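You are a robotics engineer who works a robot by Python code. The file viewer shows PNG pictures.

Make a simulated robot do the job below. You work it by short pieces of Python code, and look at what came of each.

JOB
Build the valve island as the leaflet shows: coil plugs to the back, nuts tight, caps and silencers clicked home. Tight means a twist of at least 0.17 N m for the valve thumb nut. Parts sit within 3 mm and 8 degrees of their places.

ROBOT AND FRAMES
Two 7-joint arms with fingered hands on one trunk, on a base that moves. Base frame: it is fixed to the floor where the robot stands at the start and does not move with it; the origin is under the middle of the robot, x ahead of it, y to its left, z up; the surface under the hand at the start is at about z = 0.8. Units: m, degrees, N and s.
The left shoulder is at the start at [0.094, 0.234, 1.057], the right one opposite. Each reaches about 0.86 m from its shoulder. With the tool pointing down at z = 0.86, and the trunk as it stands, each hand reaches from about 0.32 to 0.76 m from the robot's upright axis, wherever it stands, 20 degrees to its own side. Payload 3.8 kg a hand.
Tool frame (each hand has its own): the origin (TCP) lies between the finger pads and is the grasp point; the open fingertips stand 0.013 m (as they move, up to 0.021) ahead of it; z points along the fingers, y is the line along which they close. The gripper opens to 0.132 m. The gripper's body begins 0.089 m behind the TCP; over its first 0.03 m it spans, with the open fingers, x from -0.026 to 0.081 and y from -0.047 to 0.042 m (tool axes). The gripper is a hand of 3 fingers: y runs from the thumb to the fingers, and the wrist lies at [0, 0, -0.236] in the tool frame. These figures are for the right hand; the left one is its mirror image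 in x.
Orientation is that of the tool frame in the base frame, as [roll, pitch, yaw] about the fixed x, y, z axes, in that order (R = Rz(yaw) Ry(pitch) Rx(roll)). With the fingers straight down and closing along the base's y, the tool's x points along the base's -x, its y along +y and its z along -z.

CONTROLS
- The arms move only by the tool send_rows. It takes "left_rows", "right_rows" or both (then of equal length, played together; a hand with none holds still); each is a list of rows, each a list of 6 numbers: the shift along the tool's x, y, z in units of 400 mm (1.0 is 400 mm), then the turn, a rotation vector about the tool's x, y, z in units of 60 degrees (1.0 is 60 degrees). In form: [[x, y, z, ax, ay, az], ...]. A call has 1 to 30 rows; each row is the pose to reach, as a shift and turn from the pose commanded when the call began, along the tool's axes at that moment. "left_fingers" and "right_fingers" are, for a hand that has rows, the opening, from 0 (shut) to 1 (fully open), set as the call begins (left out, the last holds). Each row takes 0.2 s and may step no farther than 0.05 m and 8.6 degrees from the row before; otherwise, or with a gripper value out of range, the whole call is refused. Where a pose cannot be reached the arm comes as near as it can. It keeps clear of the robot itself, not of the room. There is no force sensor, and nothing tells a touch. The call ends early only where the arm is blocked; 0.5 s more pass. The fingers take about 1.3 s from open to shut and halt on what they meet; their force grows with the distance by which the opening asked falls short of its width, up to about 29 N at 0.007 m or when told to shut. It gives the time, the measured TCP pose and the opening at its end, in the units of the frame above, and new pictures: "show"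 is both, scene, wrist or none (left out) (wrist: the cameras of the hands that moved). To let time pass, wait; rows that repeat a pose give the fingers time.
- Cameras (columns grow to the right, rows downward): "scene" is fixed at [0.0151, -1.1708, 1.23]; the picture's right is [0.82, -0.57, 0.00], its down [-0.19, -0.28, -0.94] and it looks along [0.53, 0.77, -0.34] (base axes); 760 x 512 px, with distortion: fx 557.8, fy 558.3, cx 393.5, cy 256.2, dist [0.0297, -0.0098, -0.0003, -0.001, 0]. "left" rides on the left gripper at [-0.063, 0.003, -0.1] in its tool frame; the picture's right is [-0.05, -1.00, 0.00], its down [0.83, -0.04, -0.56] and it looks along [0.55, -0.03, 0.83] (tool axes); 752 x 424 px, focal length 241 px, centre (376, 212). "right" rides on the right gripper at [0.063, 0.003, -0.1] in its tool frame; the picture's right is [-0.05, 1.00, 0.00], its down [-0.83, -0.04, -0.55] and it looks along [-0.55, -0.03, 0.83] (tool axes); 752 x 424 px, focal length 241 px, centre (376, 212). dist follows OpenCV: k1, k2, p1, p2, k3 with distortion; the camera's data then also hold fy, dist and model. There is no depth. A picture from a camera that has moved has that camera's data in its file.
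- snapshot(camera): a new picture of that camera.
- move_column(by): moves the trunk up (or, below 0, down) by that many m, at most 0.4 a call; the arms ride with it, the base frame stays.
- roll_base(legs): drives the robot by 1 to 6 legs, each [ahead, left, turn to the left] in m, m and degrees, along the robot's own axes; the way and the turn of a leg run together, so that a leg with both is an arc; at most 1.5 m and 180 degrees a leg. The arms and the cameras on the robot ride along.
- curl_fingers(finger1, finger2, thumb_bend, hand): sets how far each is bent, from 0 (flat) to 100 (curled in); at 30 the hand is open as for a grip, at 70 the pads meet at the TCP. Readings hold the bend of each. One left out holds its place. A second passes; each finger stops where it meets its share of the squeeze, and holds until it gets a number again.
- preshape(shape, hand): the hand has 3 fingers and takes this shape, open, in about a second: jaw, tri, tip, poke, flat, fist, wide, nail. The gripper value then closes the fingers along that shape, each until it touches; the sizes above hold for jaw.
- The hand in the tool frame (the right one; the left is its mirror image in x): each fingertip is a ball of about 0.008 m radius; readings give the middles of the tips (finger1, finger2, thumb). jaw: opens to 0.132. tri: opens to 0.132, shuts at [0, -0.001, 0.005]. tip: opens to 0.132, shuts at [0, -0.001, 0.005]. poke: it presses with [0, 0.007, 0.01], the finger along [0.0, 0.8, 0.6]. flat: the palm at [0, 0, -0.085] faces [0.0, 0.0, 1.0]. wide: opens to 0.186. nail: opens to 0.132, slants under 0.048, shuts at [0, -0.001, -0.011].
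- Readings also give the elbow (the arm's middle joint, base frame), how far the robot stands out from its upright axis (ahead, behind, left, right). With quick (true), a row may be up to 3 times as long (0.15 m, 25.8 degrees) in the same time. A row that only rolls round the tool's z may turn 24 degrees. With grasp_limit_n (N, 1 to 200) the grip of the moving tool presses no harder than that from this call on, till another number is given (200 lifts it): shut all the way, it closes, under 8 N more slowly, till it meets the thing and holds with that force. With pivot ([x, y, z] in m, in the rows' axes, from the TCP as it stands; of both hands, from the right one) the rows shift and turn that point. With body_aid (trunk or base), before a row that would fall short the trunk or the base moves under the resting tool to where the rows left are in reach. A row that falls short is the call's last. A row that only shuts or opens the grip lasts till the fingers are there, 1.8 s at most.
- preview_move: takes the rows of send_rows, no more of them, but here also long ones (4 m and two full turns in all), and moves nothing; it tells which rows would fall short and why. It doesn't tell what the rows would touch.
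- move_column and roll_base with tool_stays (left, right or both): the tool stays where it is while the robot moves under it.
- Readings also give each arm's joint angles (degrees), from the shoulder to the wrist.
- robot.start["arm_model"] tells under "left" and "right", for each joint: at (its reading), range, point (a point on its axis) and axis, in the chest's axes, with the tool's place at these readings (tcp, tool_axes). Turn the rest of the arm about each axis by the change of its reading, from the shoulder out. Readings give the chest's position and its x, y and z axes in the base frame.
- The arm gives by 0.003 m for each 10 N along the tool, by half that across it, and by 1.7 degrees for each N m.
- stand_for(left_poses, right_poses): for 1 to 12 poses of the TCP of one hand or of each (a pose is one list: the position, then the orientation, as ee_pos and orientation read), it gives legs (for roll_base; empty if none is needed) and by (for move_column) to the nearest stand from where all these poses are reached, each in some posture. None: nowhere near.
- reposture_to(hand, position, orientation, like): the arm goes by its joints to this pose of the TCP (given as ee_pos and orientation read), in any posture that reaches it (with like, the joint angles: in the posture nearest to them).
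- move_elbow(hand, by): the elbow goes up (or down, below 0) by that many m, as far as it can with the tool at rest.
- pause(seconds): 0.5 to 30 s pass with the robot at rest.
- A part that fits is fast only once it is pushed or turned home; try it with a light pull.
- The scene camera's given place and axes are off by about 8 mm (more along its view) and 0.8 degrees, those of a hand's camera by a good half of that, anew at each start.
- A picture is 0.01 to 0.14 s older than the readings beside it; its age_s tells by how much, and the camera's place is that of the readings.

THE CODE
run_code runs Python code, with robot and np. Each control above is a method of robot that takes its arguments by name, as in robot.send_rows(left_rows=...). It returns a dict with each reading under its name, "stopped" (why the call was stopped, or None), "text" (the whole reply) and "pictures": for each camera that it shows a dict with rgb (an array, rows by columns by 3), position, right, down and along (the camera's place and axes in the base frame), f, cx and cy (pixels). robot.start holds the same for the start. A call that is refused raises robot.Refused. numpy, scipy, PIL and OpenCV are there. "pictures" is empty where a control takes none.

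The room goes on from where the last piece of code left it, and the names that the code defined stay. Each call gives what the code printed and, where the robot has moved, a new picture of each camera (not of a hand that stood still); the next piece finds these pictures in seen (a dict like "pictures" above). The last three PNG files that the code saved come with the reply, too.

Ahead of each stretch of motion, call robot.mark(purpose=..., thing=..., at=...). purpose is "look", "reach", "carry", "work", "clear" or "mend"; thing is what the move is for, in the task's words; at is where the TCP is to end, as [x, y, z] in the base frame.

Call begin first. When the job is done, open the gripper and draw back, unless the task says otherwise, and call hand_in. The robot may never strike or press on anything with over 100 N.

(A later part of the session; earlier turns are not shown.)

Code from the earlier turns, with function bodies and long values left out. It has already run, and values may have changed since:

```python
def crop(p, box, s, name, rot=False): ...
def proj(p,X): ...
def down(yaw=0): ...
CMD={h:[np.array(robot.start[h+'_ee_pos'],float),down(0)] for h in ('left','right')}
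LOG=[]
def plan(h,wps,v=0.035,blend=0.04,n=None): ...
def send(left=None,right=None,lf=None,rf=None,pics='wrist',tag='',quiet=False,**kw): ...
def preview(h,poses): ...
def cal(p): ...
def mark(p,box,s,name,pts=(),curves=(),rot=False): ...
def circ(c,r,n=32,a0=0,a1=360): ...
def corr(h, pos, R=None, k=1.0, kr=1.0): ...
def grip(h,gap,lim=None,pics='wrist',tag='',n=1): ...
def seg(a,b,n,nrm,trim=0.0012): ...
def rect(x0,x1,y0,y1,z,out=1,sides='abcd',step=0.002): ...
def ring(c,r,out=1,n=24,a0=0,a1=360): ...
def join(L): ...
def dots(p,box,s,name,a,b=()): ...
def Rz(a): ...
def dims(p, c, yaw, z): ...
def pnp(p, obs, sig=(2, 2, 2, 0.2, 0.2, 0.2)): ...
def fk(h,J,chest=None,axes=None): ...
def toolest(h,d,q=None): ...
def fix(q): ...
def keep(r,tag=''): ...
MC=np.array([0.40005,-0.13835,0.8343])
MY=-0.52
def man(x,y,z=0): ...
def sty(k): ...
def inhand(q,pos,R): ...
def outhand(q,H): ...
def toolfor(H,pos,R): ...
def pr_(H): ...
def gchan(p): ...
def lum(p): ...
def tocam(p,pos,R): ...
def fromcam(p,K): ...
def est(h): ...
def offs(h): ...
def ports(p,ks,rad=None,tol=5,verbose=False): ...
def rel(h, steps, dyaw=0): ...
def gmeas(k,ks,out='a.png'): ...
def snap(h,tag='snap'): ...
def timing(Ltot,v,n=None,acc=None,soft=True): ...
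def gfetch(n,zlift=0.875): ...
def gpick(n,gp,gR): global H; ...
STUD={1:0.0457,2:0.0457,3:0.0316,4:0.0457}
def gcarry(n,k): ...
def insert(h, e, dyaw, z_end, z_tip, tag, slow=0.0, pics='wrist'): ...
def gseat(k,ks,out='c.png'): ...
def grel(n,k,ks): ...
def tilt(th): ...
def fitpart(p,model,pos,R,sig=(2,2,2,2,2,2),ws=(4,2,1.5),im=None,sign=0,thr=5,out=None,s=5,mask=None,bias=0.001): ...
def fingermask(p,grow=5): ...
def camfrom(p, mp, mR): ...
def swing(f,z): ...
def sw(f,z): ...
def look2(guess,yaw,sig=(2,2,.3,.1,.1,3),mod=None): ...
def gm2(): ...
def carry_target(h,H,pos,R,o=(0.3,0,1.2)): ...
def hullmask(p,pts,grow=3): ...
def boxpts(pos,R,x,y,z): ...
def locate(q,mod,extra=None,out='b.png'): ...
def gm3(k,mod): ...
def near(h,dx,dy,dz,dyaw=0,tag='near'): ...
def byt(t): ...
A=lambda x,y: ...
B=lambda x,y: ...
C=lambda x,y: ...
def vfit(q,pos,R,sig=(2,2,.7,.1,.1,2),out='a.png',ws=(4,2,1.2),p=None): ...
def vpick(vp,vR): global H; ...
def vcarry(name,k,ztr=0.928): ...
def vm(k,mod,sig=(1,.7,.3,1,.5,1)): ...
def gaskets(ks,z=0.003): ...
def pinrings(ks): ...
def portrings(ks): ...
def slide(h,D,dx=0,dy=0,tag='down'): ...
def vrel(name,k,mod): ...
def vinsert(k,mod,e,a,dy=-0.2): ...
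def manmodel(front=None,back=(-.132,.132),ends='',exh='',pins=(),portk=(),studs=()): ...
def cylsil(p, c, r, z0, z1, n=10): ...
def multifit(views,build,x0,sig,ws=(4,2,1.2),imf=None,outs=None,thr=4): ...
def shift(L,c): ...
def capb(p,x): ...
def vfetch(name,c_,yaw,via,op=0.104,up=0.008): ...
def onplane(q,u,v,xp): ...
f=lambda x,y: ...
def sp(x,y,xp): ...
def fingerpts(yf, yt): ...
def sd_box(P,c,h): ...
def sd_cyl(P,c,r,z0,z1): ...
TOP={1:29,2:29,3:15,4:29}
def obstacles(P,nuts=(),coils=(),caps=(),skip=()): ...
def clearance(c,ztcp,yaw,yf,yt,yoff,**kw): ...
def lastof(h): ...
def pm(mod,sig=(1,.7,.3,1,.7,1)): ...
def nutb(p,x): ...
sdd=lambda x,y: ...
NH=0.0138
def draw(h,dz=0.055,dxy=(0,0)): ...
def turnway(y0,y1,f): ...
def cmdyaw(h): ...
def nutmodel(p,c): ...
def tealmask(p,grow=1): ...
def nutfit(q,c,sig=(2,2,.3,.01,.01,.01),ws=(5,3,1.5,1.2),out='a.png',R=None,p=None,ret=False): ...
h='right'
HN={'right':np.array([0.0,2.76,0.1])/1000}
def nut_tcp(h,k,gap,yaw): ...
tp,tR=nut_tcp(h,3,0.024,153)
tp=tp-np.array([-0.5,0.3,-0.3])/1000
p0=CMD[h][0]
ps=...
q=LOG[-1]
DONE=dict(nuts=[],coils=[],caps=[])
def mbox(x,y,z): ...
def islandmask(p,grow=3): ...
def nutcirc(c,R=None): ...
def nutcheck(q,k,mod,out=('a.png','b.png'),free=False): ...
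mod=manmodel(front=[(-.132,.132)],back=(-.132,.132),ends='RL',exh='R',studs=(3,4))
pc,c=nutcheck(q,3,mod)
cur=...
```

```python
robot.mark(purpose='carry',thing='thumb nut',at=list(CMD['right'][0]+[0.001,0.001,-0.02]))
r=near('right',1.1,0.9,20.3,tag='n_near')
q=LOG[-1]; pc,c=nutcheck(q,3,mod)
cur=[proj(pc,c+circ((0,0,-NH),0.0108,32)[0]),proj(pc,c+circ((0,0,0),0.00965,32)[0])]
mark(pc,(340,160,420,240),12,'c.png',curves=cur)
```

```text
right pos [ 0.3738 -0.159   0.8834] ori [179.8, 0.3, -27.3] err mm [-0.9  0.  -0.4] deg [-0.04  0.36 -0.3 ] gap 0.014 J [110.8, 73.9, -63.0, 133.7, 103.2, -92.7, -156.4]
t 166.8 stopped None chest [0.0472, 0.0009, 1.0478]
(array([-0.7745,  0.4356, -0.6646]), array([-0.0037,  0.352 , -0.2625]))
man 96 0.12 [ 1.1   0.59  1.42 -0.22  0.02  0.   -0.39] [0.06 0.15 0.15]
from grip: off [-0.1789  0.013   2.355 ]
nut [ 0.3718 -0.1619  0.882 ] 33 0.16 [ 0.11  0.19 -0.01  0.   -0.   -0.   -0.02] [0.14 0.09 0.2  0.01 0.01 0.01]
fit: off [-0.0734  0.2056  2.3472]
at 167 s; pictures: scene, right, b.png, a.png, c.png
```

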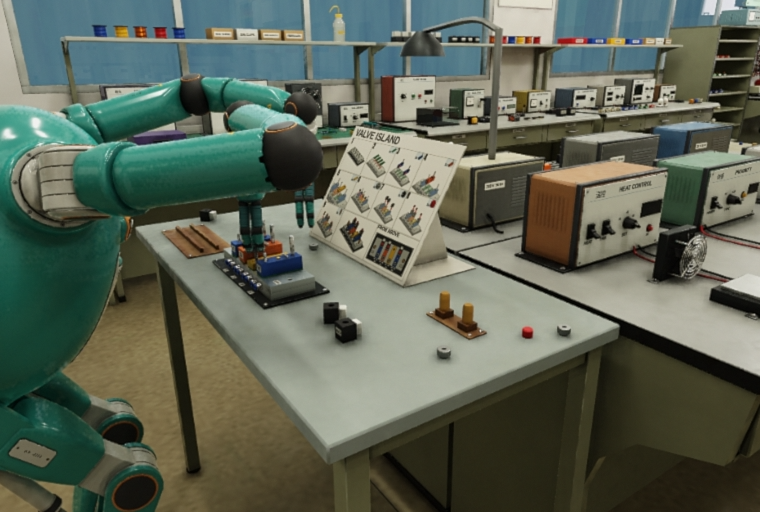

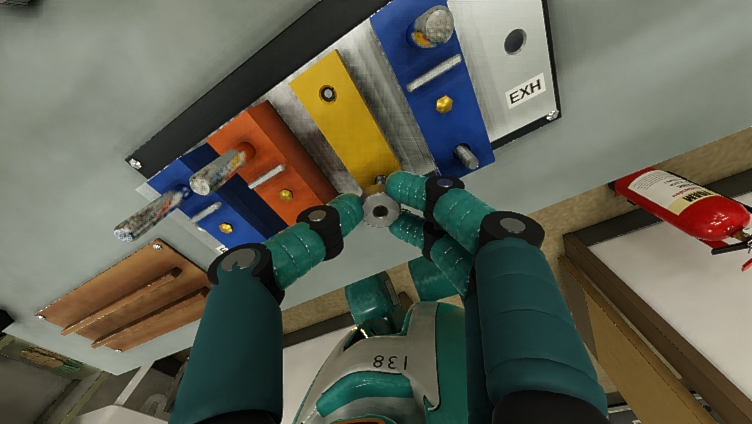

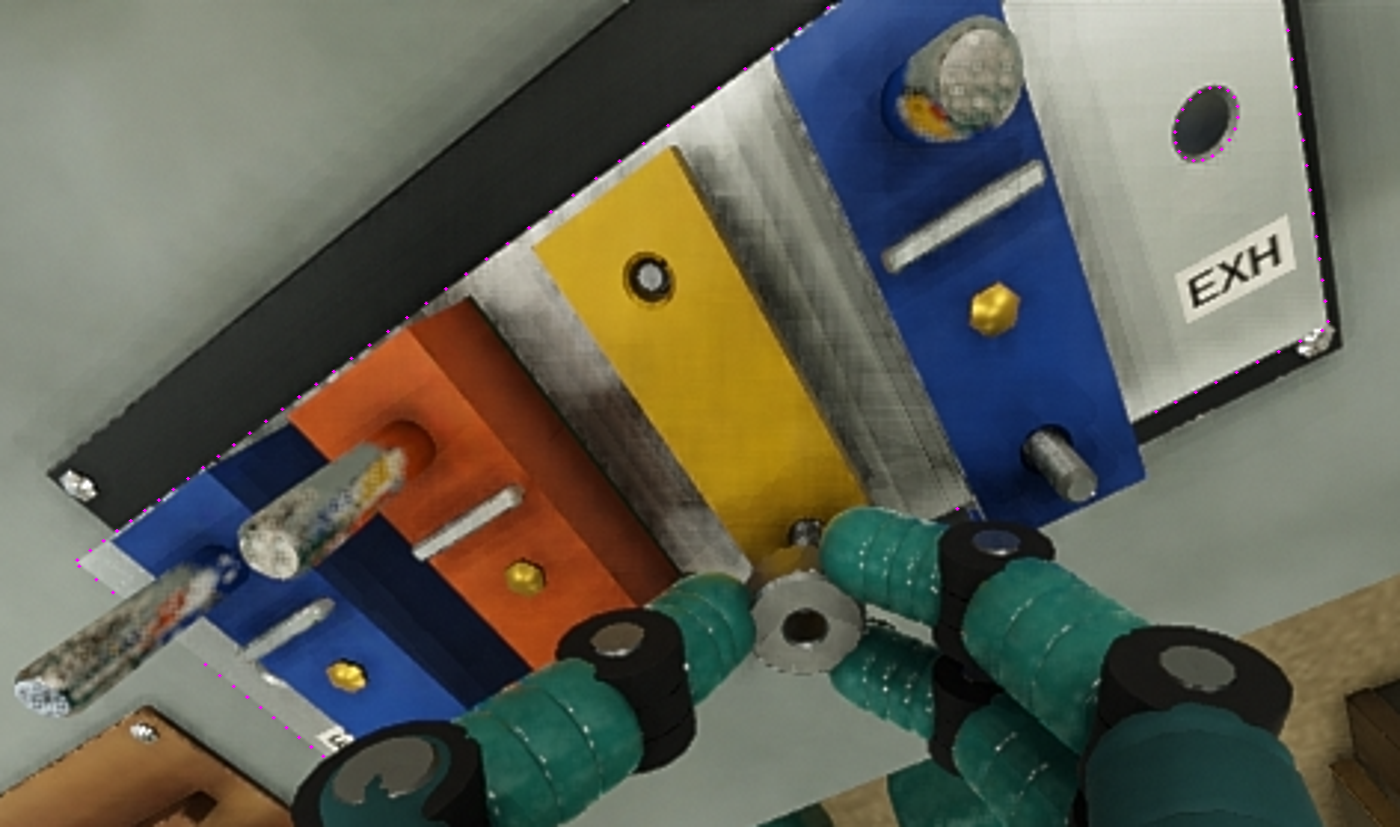

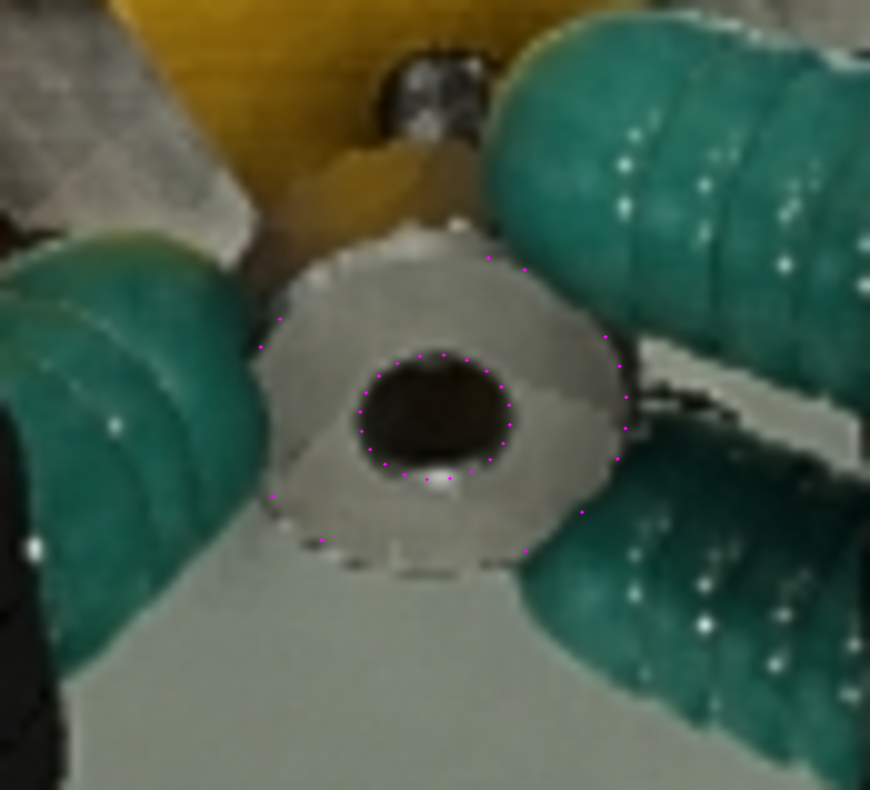

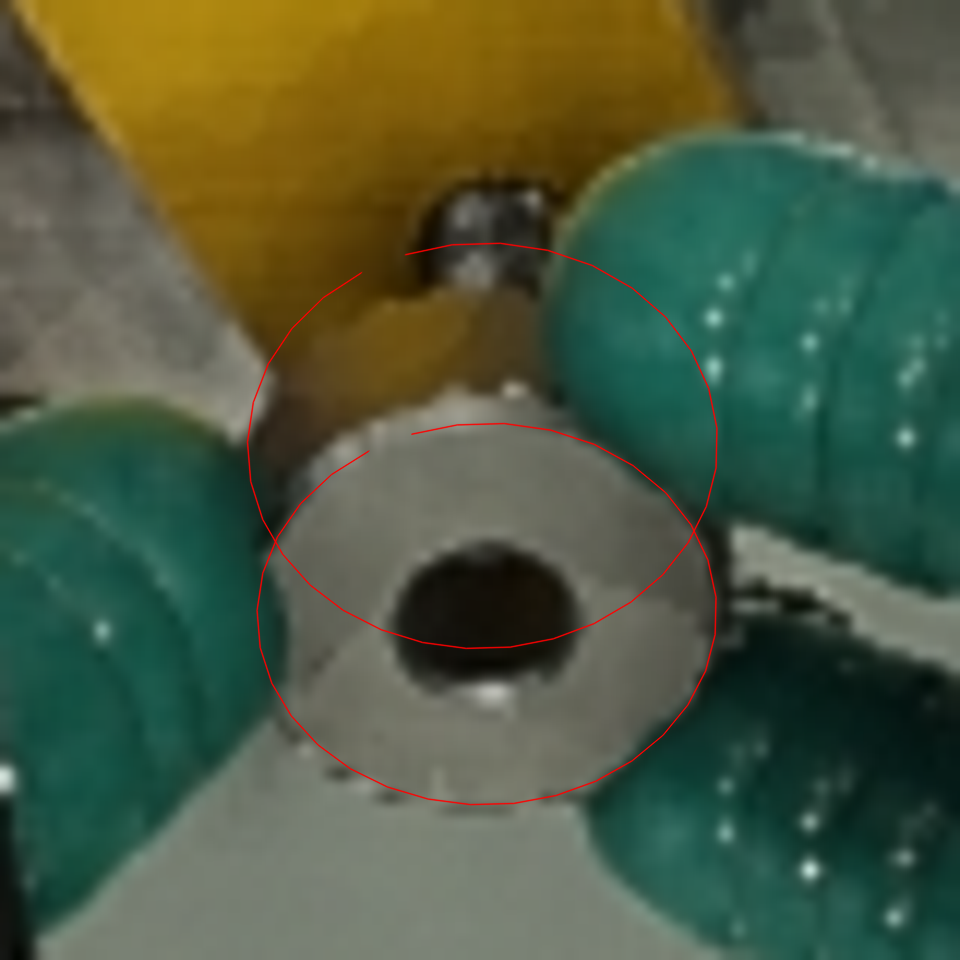

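```python
robot.mark(purpose='carry',thing='thumb nut',at=list(CMD['right'][0]+[0,0,-0.008]))
r=send(right=rel('right',[(0,0,-z) for z in (1.5,3.5,5.5,7.2,8)]),tag='n_on'); print(offs('right'))
q=LOG[-1]; pc,c=nutcheck(q,3,mod)
crop(q,(340,160,420,240),12,'c.png')
```

```text
right pos [ 0.3746 -0.1594  0.8769] ori [179.9, 0.4, -27.2] err mm [-0.1 -0.4  1.1] deg [ 0.09  0.4  -0.2 ] gap 0.014 J [110.3, 74.0, -64.7, 133.9, 101.8, -91.4, -156.7]
t 167.9 stopped None chest [0.0467, -0.0, 1.0496]
(array([-0.117 , -0.6552,  0.3186]), array([ 0.0439,  0.3956, -0.2142]))
man 94 0.13 [ 0.99  0.19  1.06 -0.13  0.01  0.   -0.32] [0.06 0.15 0.15]
from grip: off [ 0.305  -0.4949 -4.923 ]
nut [ 0.3722 -0.1624  0.8748] 35 0.13 [ 0.1   0.18  0.   -0.   -0.    0.   -0.03] [0.14 0.09 0.19 0.01 0.01 0.01]
fit: off [ 0.407  -0.3139 -4.9216]
at 168 s; pictures: scene, right, b.png, a.png, c.png
```

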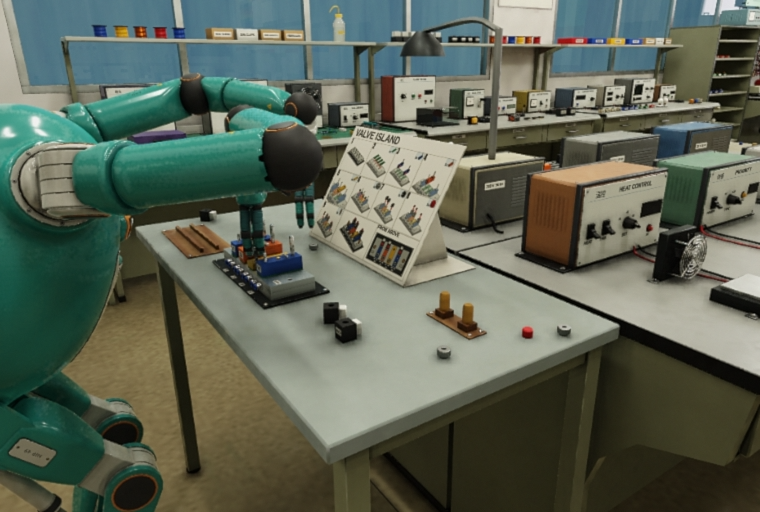

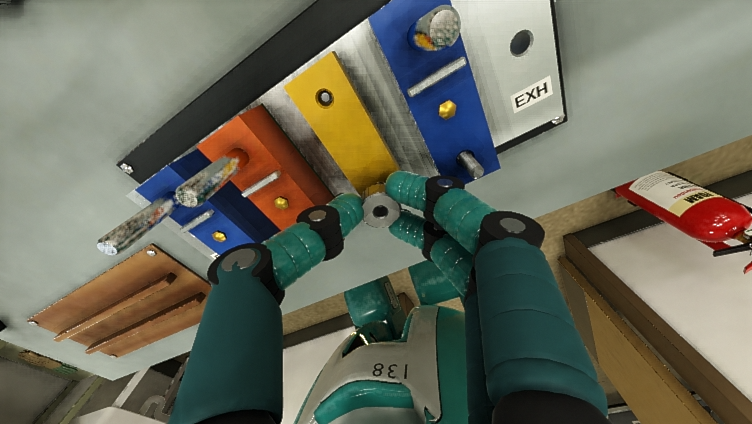

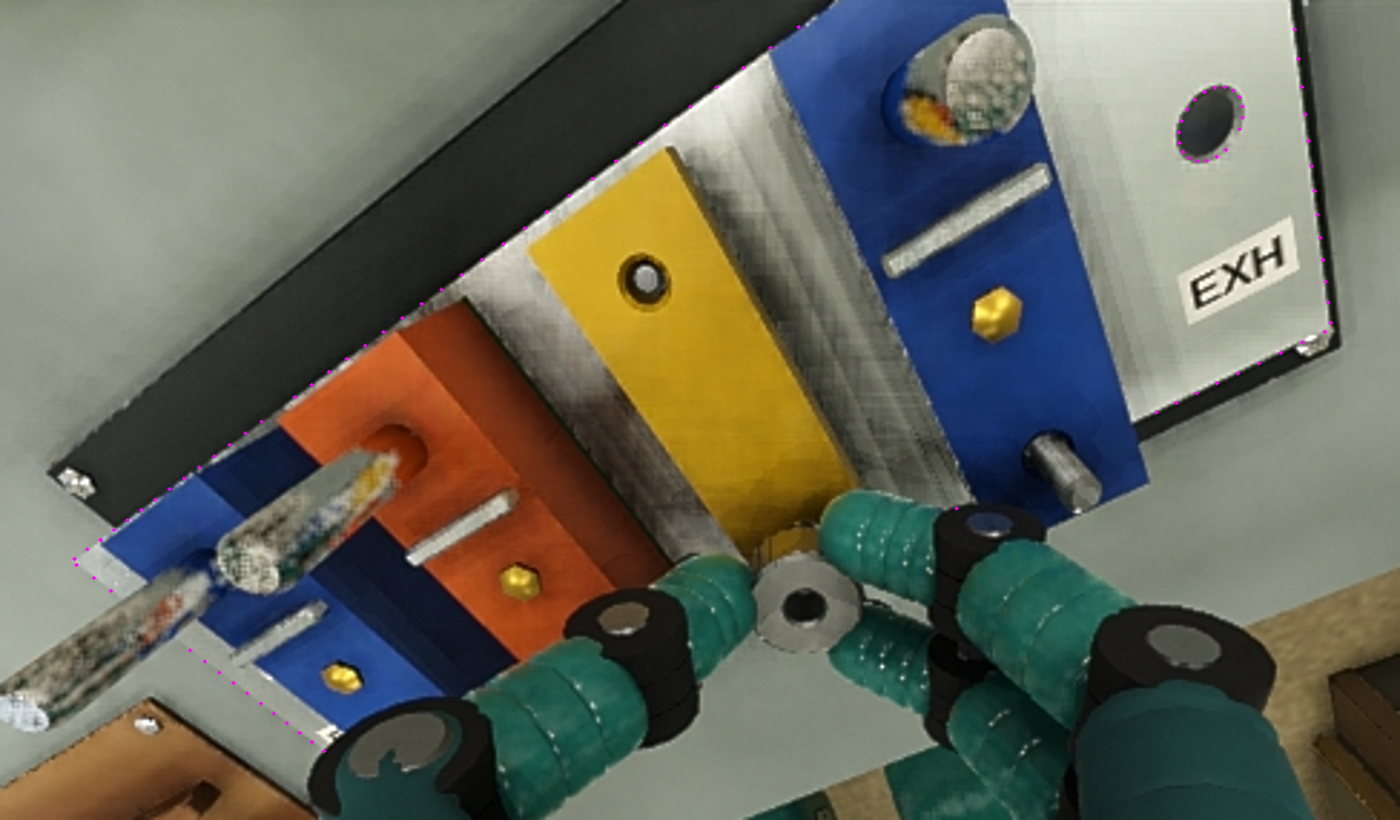

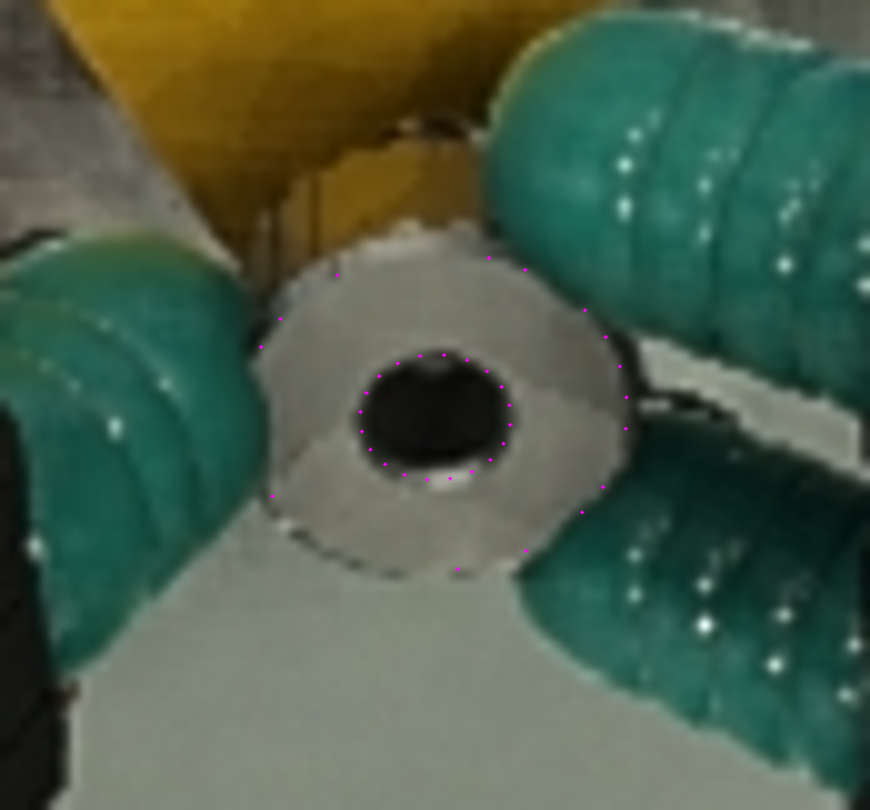

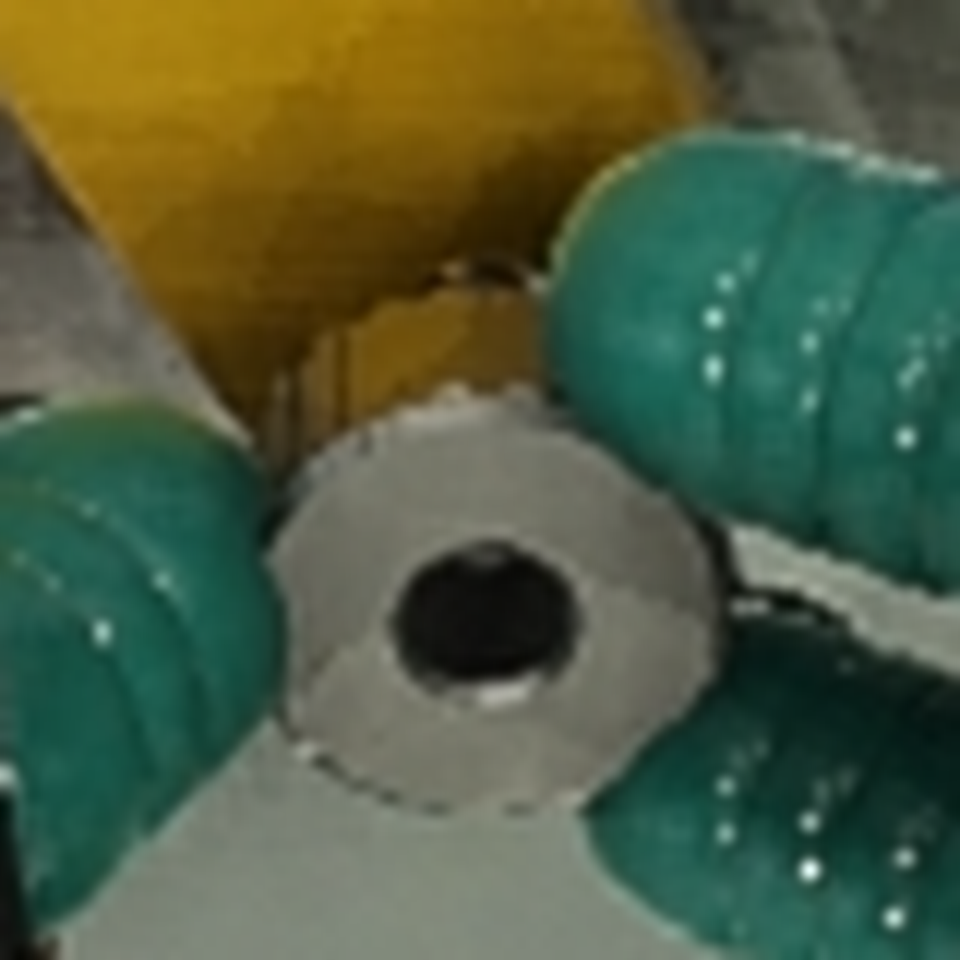

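```python
robot.mark(purpose='carry',thing='thumb nut',at=list(CMD['right'][0]+[0,0,-0.007]))
r=send(right=rel('right',[(-0.2,0.2,-z) for z in (2,4.3,6.2,7)]),tag='n_on'); print(offs('right'))
q=LOG[-1]; pc,c=nutcheck(q,3,mod,out=(None,None))
crop(q,(340,160,420,240),12,'c.png')
```

```text
right pos [ 0.3741 -0.1594  0.8684] ori [179.9, 0.3, -27.3] err mm [-0.4 -0.6 -0.4] deg [ 0.05  0.31 -0.3 ] gap 0.014 J [109.3, 73.8, -65.1, 134.2, 100.5, -90.8, -156.5]
t 168.8 stopped None chest [0.0467, -0.0, 1.0496]
(array([-0.1885, -0.7257, -0.7189]), array([ 0.0589,  0.3359, -0.2896]))
man 88 0.11 [ 1.04  0.69  0.58 -0.13  0.02  0.02 -0.37] [0.05 0.14 0.14]
from grip: off [ -0.0719  -0.8246 -12.411 ]
nut [ 0.3718 -0.1627  0.8673] 37 0.16 [ 0.08  0.18  0.01  0.   -0.    0.   -0.06] [0.14 0.09 0.19 0.01 0.01 0.01]
fit: off [  0.0044  -0.6413 -12.4037]
at 169 s; pictures: scene, right, c.png
```

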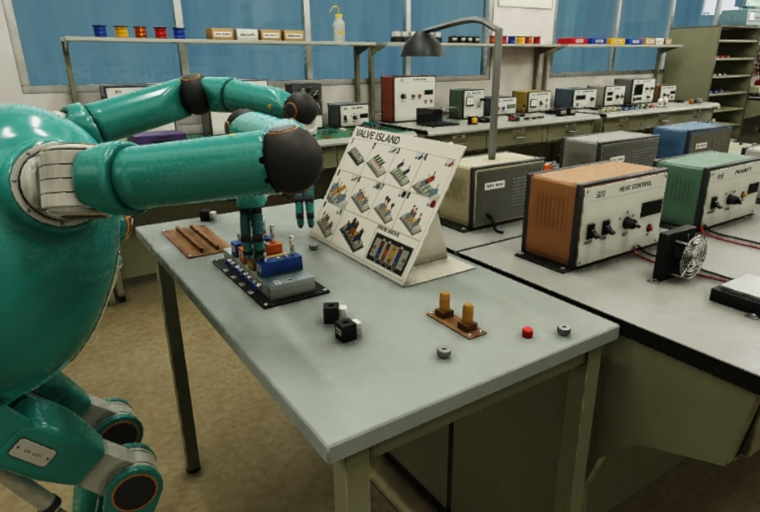

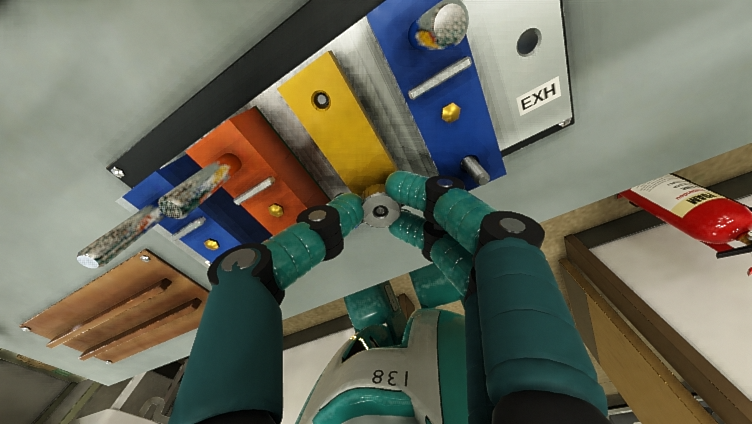

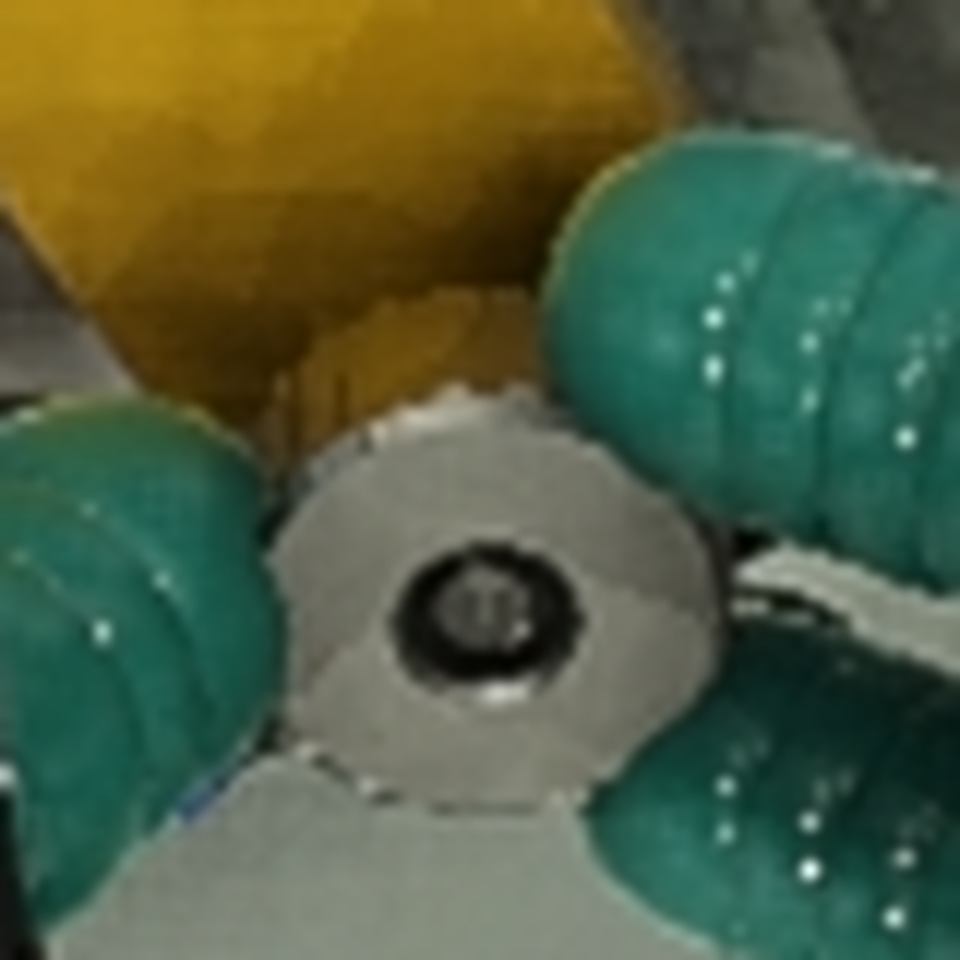

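```python
robot.mark(purpose='carry',thing='thumb nut',at=list(CMD['right'][0]+[0,0,-0.0045]))
r=send(right=rel('right',[(0,0.4,-z) for z in (1.8,3.5,4.5)]),tag='n_on'); print(offs('right'))
q=LOG[-1]; pc,c=nutcheck(q,3,mod,out=(None,None))
crop(q,(340,160,420,240),12,'c.png')
```

```text
right pos [ 0.3733 -0.16    0.8664] ori [179.9, 0.2, -27.3] err mm [-1.2 -1.6  2.1] deg [ 0.    0.22 -0.3 ] gap 0.0141 J [109.1, 73.6, -65.2, 134.4, 100.0, -90.8, -156.2]
t 169.6 stopped None chest [0.0464, -0.0, 1.0497]
(array([-0.7886, -1.2842,  1.9291]), array([-0.0299,  0.1919, -0.2815]))
man 80 0.09 [ 0.93  0.13  1.06 -0.19  0.02  0.   -0.47] [0.06 0.14 0.13]
from grip: off [ -0.544   -0.5202 -14.5365]
nut [ 0.371  -0.1623  0.8652] 34 0.26 [-0.31  0.32  0.07  0.    0.    0.    0.1 ] [0.17 0.1  0.23 0.01 0.01 0.01]
fit: off [ -0.8522  -0.2039 -14.4632]
at 170 s; pictures: scene, c.png
```

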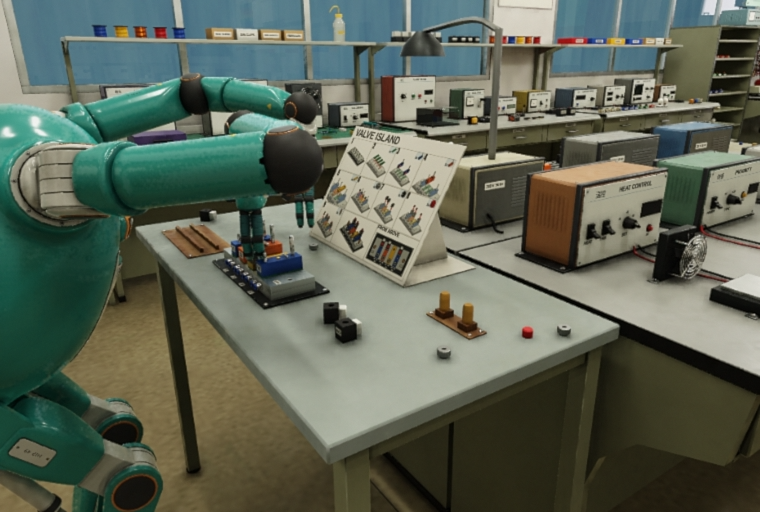

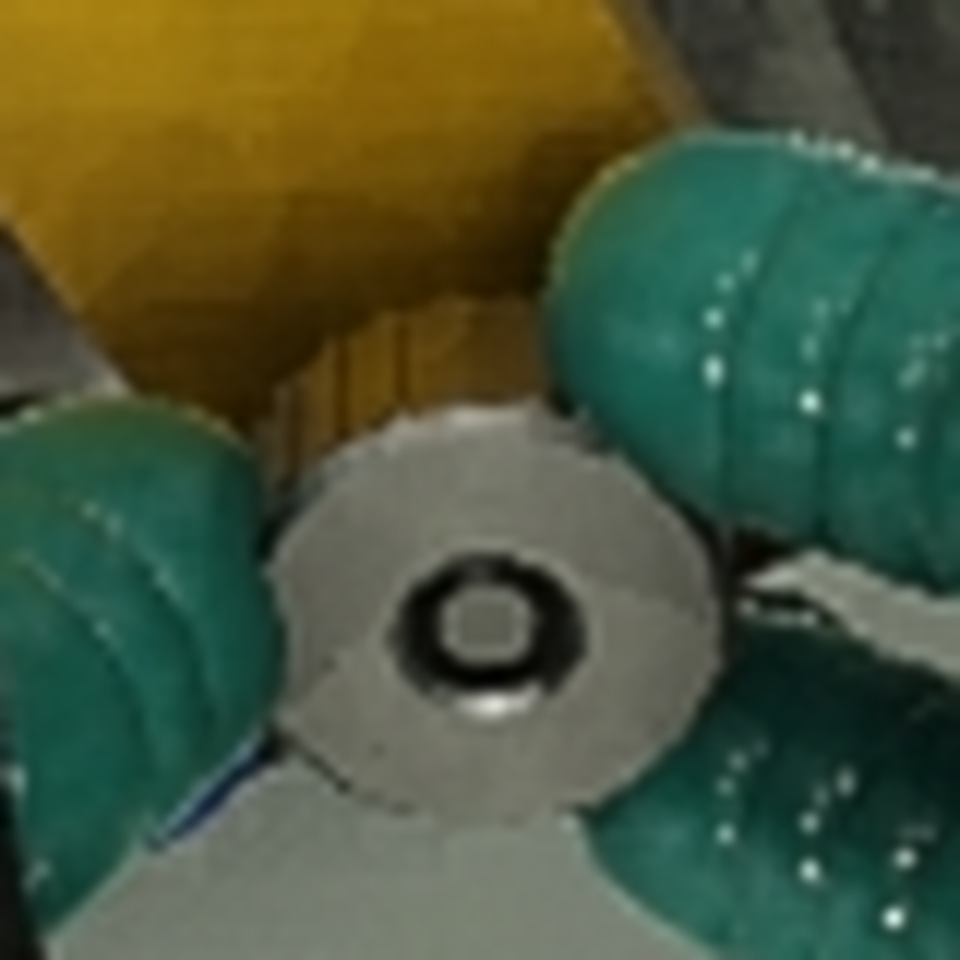

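```python
def screwposes(h,angs,dz=0.0):
    p0,R0=CMD[h]; piv=p0+R0.apply(HN[h]*[1,1,0]); A=angs[-1]
    return [(piv+Rz(-a).apply(p0-piv)+[0,0,-dz/1000*a/A],Rz(-a)*R0) for a in angs]
def ramp(A,step=16):
    n=int(np.ceil((abs(A)-step*1.0)/step))+2
    w=np.ones(n); w[0]=.5; w[-1]=.5
    return list(np.cumsum(w)/w.sum()*A)
angs=ramp(160,16); print(angs)
ps=screwposes('right',angs); preview('right',ps)
robot.mark(purpose='work',thing='thumb nut',at=list(ps[-1][0]))
try:
    r=send(right=ps,tag='screw')
except robot.Refused as e:
    print('refused',e)
else:
    print(offs('right')); print(r['right_fingertips'])
    q=LOG[-1]; crop(q,(340,160,420,240),12,'c.png')
```

```text
[np.float64(8.0), np.float64(24.0), np.float64(40.0), np.float64(56.0), np.float64(72.0), np.float64(88.0), np.float64(104.0), np.float64(120.0), np.float64(136.0), np.float64(152.0), np.float64(160.0)]
every row is in reach
right fingertips at the last pose, as now bent (base frame): [[0.362, -0.15, 0.86], [0.386, -0.152, 0.86], [0.371, -0.178, 0.861]]
right pos [ 0.3717 -0.1633  0.8658] ori [180.0, 0.1, 173.2] err mm [-1.2  0.3  1.5] deg [-0.01 -0.1   0.2 ] gap 0.0145 J [115.4, 76.2, -72.7, 135.4, 101.0, -86.5, 2.4]
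t 172.2 stopped None chest [0.0461, -0.0015, 1.0484]
(array([-1.1007, -0.8298,  1.3651]), array([-0.0487, -0.1151,  0.1663]))
[[0.0115, 0.013, 0.0042], [-0.0125, 0.0128, 0.0043], [0.0001, -0.0149, 0.0029]]
at 172 s; pictures: scene, right, c.png
```

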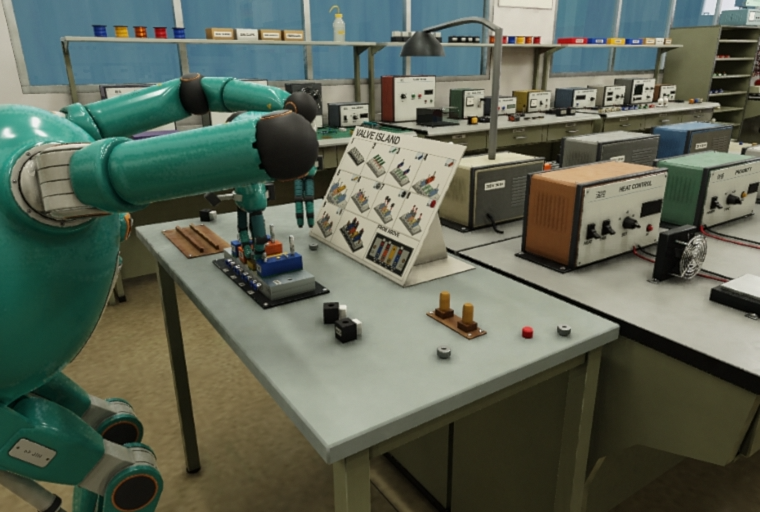

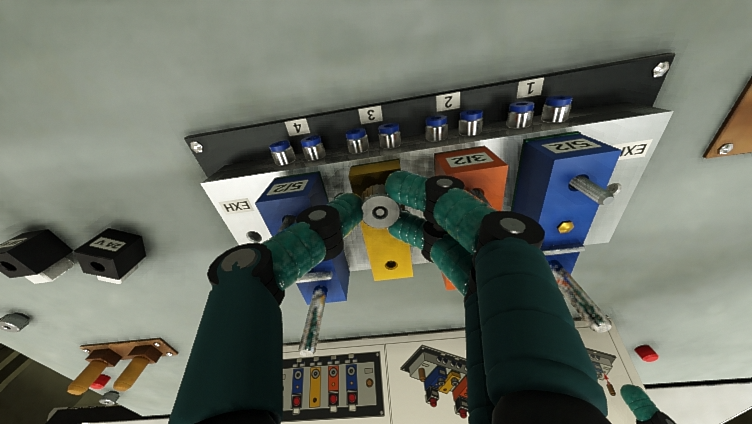

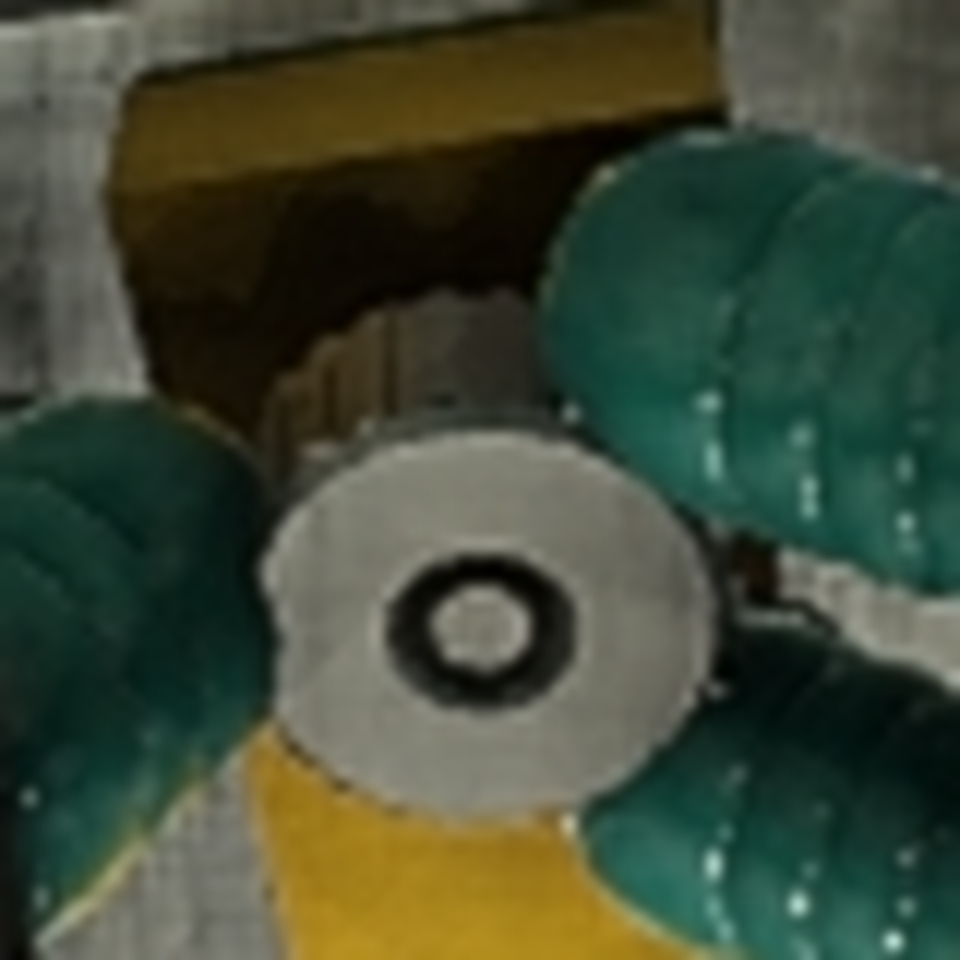

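```python
def studnut(q,out=None):
    # height of the stud's tip above the nut's top (mm), from the two circles in the hand picture
    h=q['cam']; p=cal(q); tp,tR=q['tool']; c0=tp+tR.apply(HN[h]); im=lum(p); m=tealmask(p,1)
    c,R,i1=fitpart(p,nutmodel(p,c0),c0,Rz(0),sig=(1,1,.3,.01,.01,.01),ws=(3,1.5,1.2),im=im,sign=-1,thr=10,mask=m,bias=.3)
    s,R,i2=fitpart(p,join(ring((0,0,0),0.002,1,16)),c,Rz(0),sig=(.01,.01,3,.01,.01,.01),ws=(1.6,1.2,1),im=im,sign=-1,thr=5,bias=.4)
    print('nut in hand',np.round(tR.inv().apply(c-tp)*1000,2),i1['n'],i1['med'],'stud above nut',round((s-c)[2]*1000,2),i2['n'],i2['med'])
    if out: mark(p,(340,160,420,240),12,out,curves=[proj(p,c+circ((0,0,0),r_,33,0,371)[0]) for r_ in(.00965,.0038)]+[proj(p,s+circ((0,0,0),.002,17,0,382)[0])])
for q_ in [x for x in LOG if x['cam']=='right'][-3:]: studnut(q_)
ps=screwposes('right',ramp(160,16),0.3); preview('right',ps)
robot.mark(purpose='work',thing='thumb nut',at=list(ps[-1][0]))
r=send(right=ps,tag='screw'); print(offs('right')); print(r['right_fingertips'])
q=LOG[-1]; crop(q,(340,160,420,240),12,'c.png'); studnut(q)
```

```text
nut in hand [-0.01  2.56  0.09] 38 0.16 stud above nut -0.93 16 0.1
nut in hand [-0.36  2.61 -0.08] 36 0.26 stud above nut -0.51 16 0.14
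nut in hand [ 0.06  2.42 -0.75] 45 0.16 stud above nut -0.38 16 0.09
every row is in reach
right fingertips at the last pose, as now bent (base frame): [[0.387, -0.169, 0.86], [0.364, -0.174, 0.86], [0.369, -0.145, 0.861]]
right pos [ 0.3725 -0.1595  0.8655] ori [179.8, -0.2, 12.9] err mm [-0.1 -1.3  1.5] deg [-0.15 -0.24 -0.1 ] gap 0.0142 J [121.3, 75.8, -80.2, 135.3, 101.3, -82.6, 162.8]
t 174.7 stopped None chest [0.0454, -0.0007, 1.0513]
(array([-0.6875, -1.2608,  1.76  ]), array([-0.1094, -0.2238, -0.0594]))
[[0.0115, 0.013, 0.0042], [-0.0125, 0.0128, 0.0043], [0.0001, -0.0149, 0.0029]]
nut in hand [-0.65  2.51 -0.45] 33 0.23 stud above nut 0.28 16 0.14
at 175 s; pictures: scene, right, c.png
```

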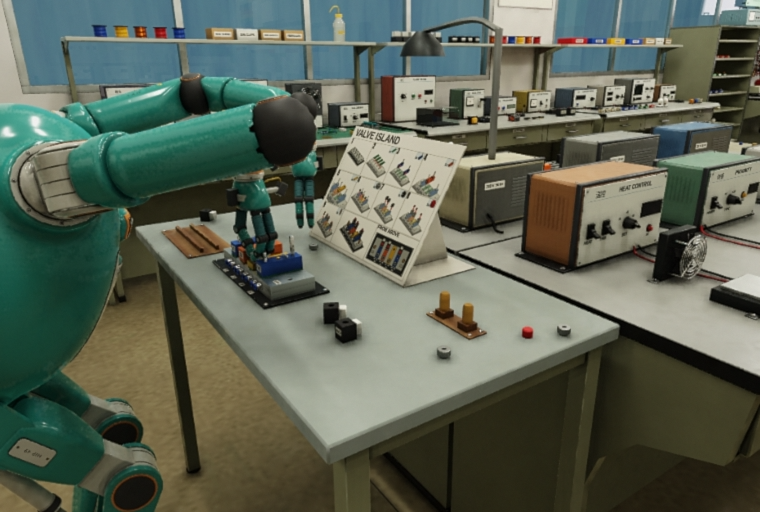

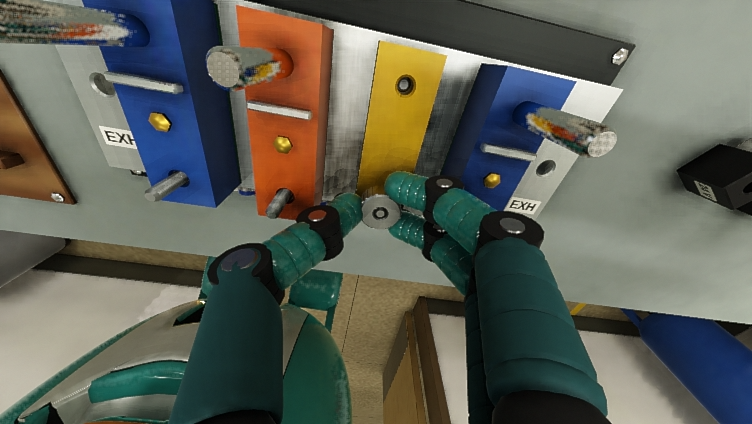

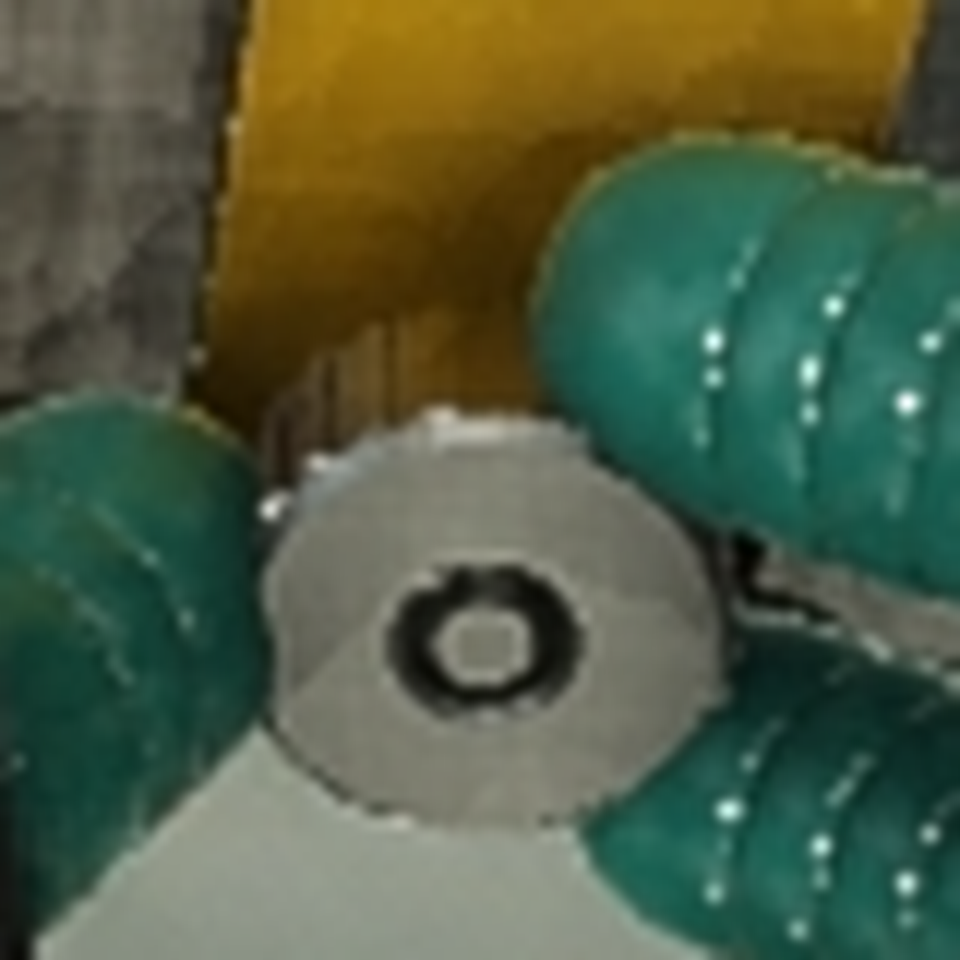

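```python
for g in (14,21,23,25):
  for lift in (0,3,6):
    out=[]
    for k,nuts in ((3,()),(4,(3,)),(2,(3,4)),(1,(2,3,4))):
        v=[(clearance((-28,sty(k)*1000),TOP[k]+15+lift,yaw,g/2+7.2,g/2+8,2.5,nuts=nuts,skip=(f'stud{k}',)),yaw) for yaw in range(-180,180,6)]
        m=min(v,key=lambda a:a[0][0]); out.append(f'st{k}: {m[0][0]:.1f} {m[0][1]} @{m[1]}')
    print(g,lift,out)
sc=seen['scene']; crop(sc,(215,215,315,295),10,'a.png')
q=LOG[-1]; print(q['cam'])
pc,c=nutcheck(q,3,manmodel(front=[(-.132,.132)],back=(-.132,.132),ends='RL',exh='RL',studs=(1,2)),out=(None,'b.png'))
```

```text
14 0 ['st3: 2.3 body3 @-138', 'st4: 2.3 body4 @-138', 'st2: 2.3 body2 @-138', 'st1: 2.3 body1 @-138']
14 3 ['st3: 5.3 body3 @-138', 'st4: 5.3 body4 @-138', 'st2: 5.3 body2 @-138', 'st1: 5.3 body1 @-138']
14 6 ['st3: 7.5 body2 @-180', 'st4: 8.1 tube4 @90', 'st2: 8.1 tube2 @90', 'st1: 8.1 tube1 @90']
21 0 ['st3: 1.7 body2 @-180', 'st4: 2.1 tube4 @90', 'st2: 2.1 tube2 @90', 'st1: 2.1 tube1 @90']
21 3 ['st3: 3.0 body2 @-180', 'st4: 3.9 tube4 @90', 'st2: 3.9 tube2 @90', 'st1: 3.9 tube1 @90']
21 6 ['st3: 4.4 body2 @-180', 'st4: 5.7 tube4 @90', 'st2: 5.7 tube2 @90', 'st1: 5.7 tube1 @90']
23 0 ['st3: 0.8 body2 @-180', 'st4: 1.4 tube4 @90', 'st2: 1.4 tube2 @90', 'st1: 1.4 tube1 @90']
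23 3 ['st3: 2.1 body2 @-180', 'st4: 3.2 tube4 @90', 'st2: 3.2 tube2 @90', 'st1: 3.2 tube1 @90']
23 6 ['st3: 3.5 body2 @-180', 'st4: 5.1 tube4 @90', 'st2: 5.1 tube2 @90', 'st1: 5.1 tube1 @90']
25 0 ['st3: -0.1 body2 @-180', 'st4: 0.8 tube4 @90', 'st2: 0.8 tube2 @90', 'st1: 0.8 tube1 @90']
25 3 ['st3: 1.3 body2 @-180', 'st4: 2.5 tube4 @90', 'st2: 2.5 tube2 @90', 'st1: 2.5 tube1 @90']
25 6 ['st3: 2.6 body2 @-180', 'st4: 4.3 tube4 @90', 'st2: 4.3 tube2 @90', 'st1: 4.3 tube1 @90']
right
man 103 0.1 [ 1.07  0.04  0.64 -0.02  0.    0.01 -0.14] [0.04 0.14 0.06]
from grip: off [ -0.0492  -0.3168 -15.2814]
nut [ 0.3709 -0.1624  0.8646] 33 0.26 [-0.93  0.03  0.14 -0.    0.    0.    0.04] [0.22 0.11 0.32 0.01 0.01 0.01]
fit: off [ -0.9796  -0.2962 -15.1404]
at 175 s; pictures: a.png, b.png
```

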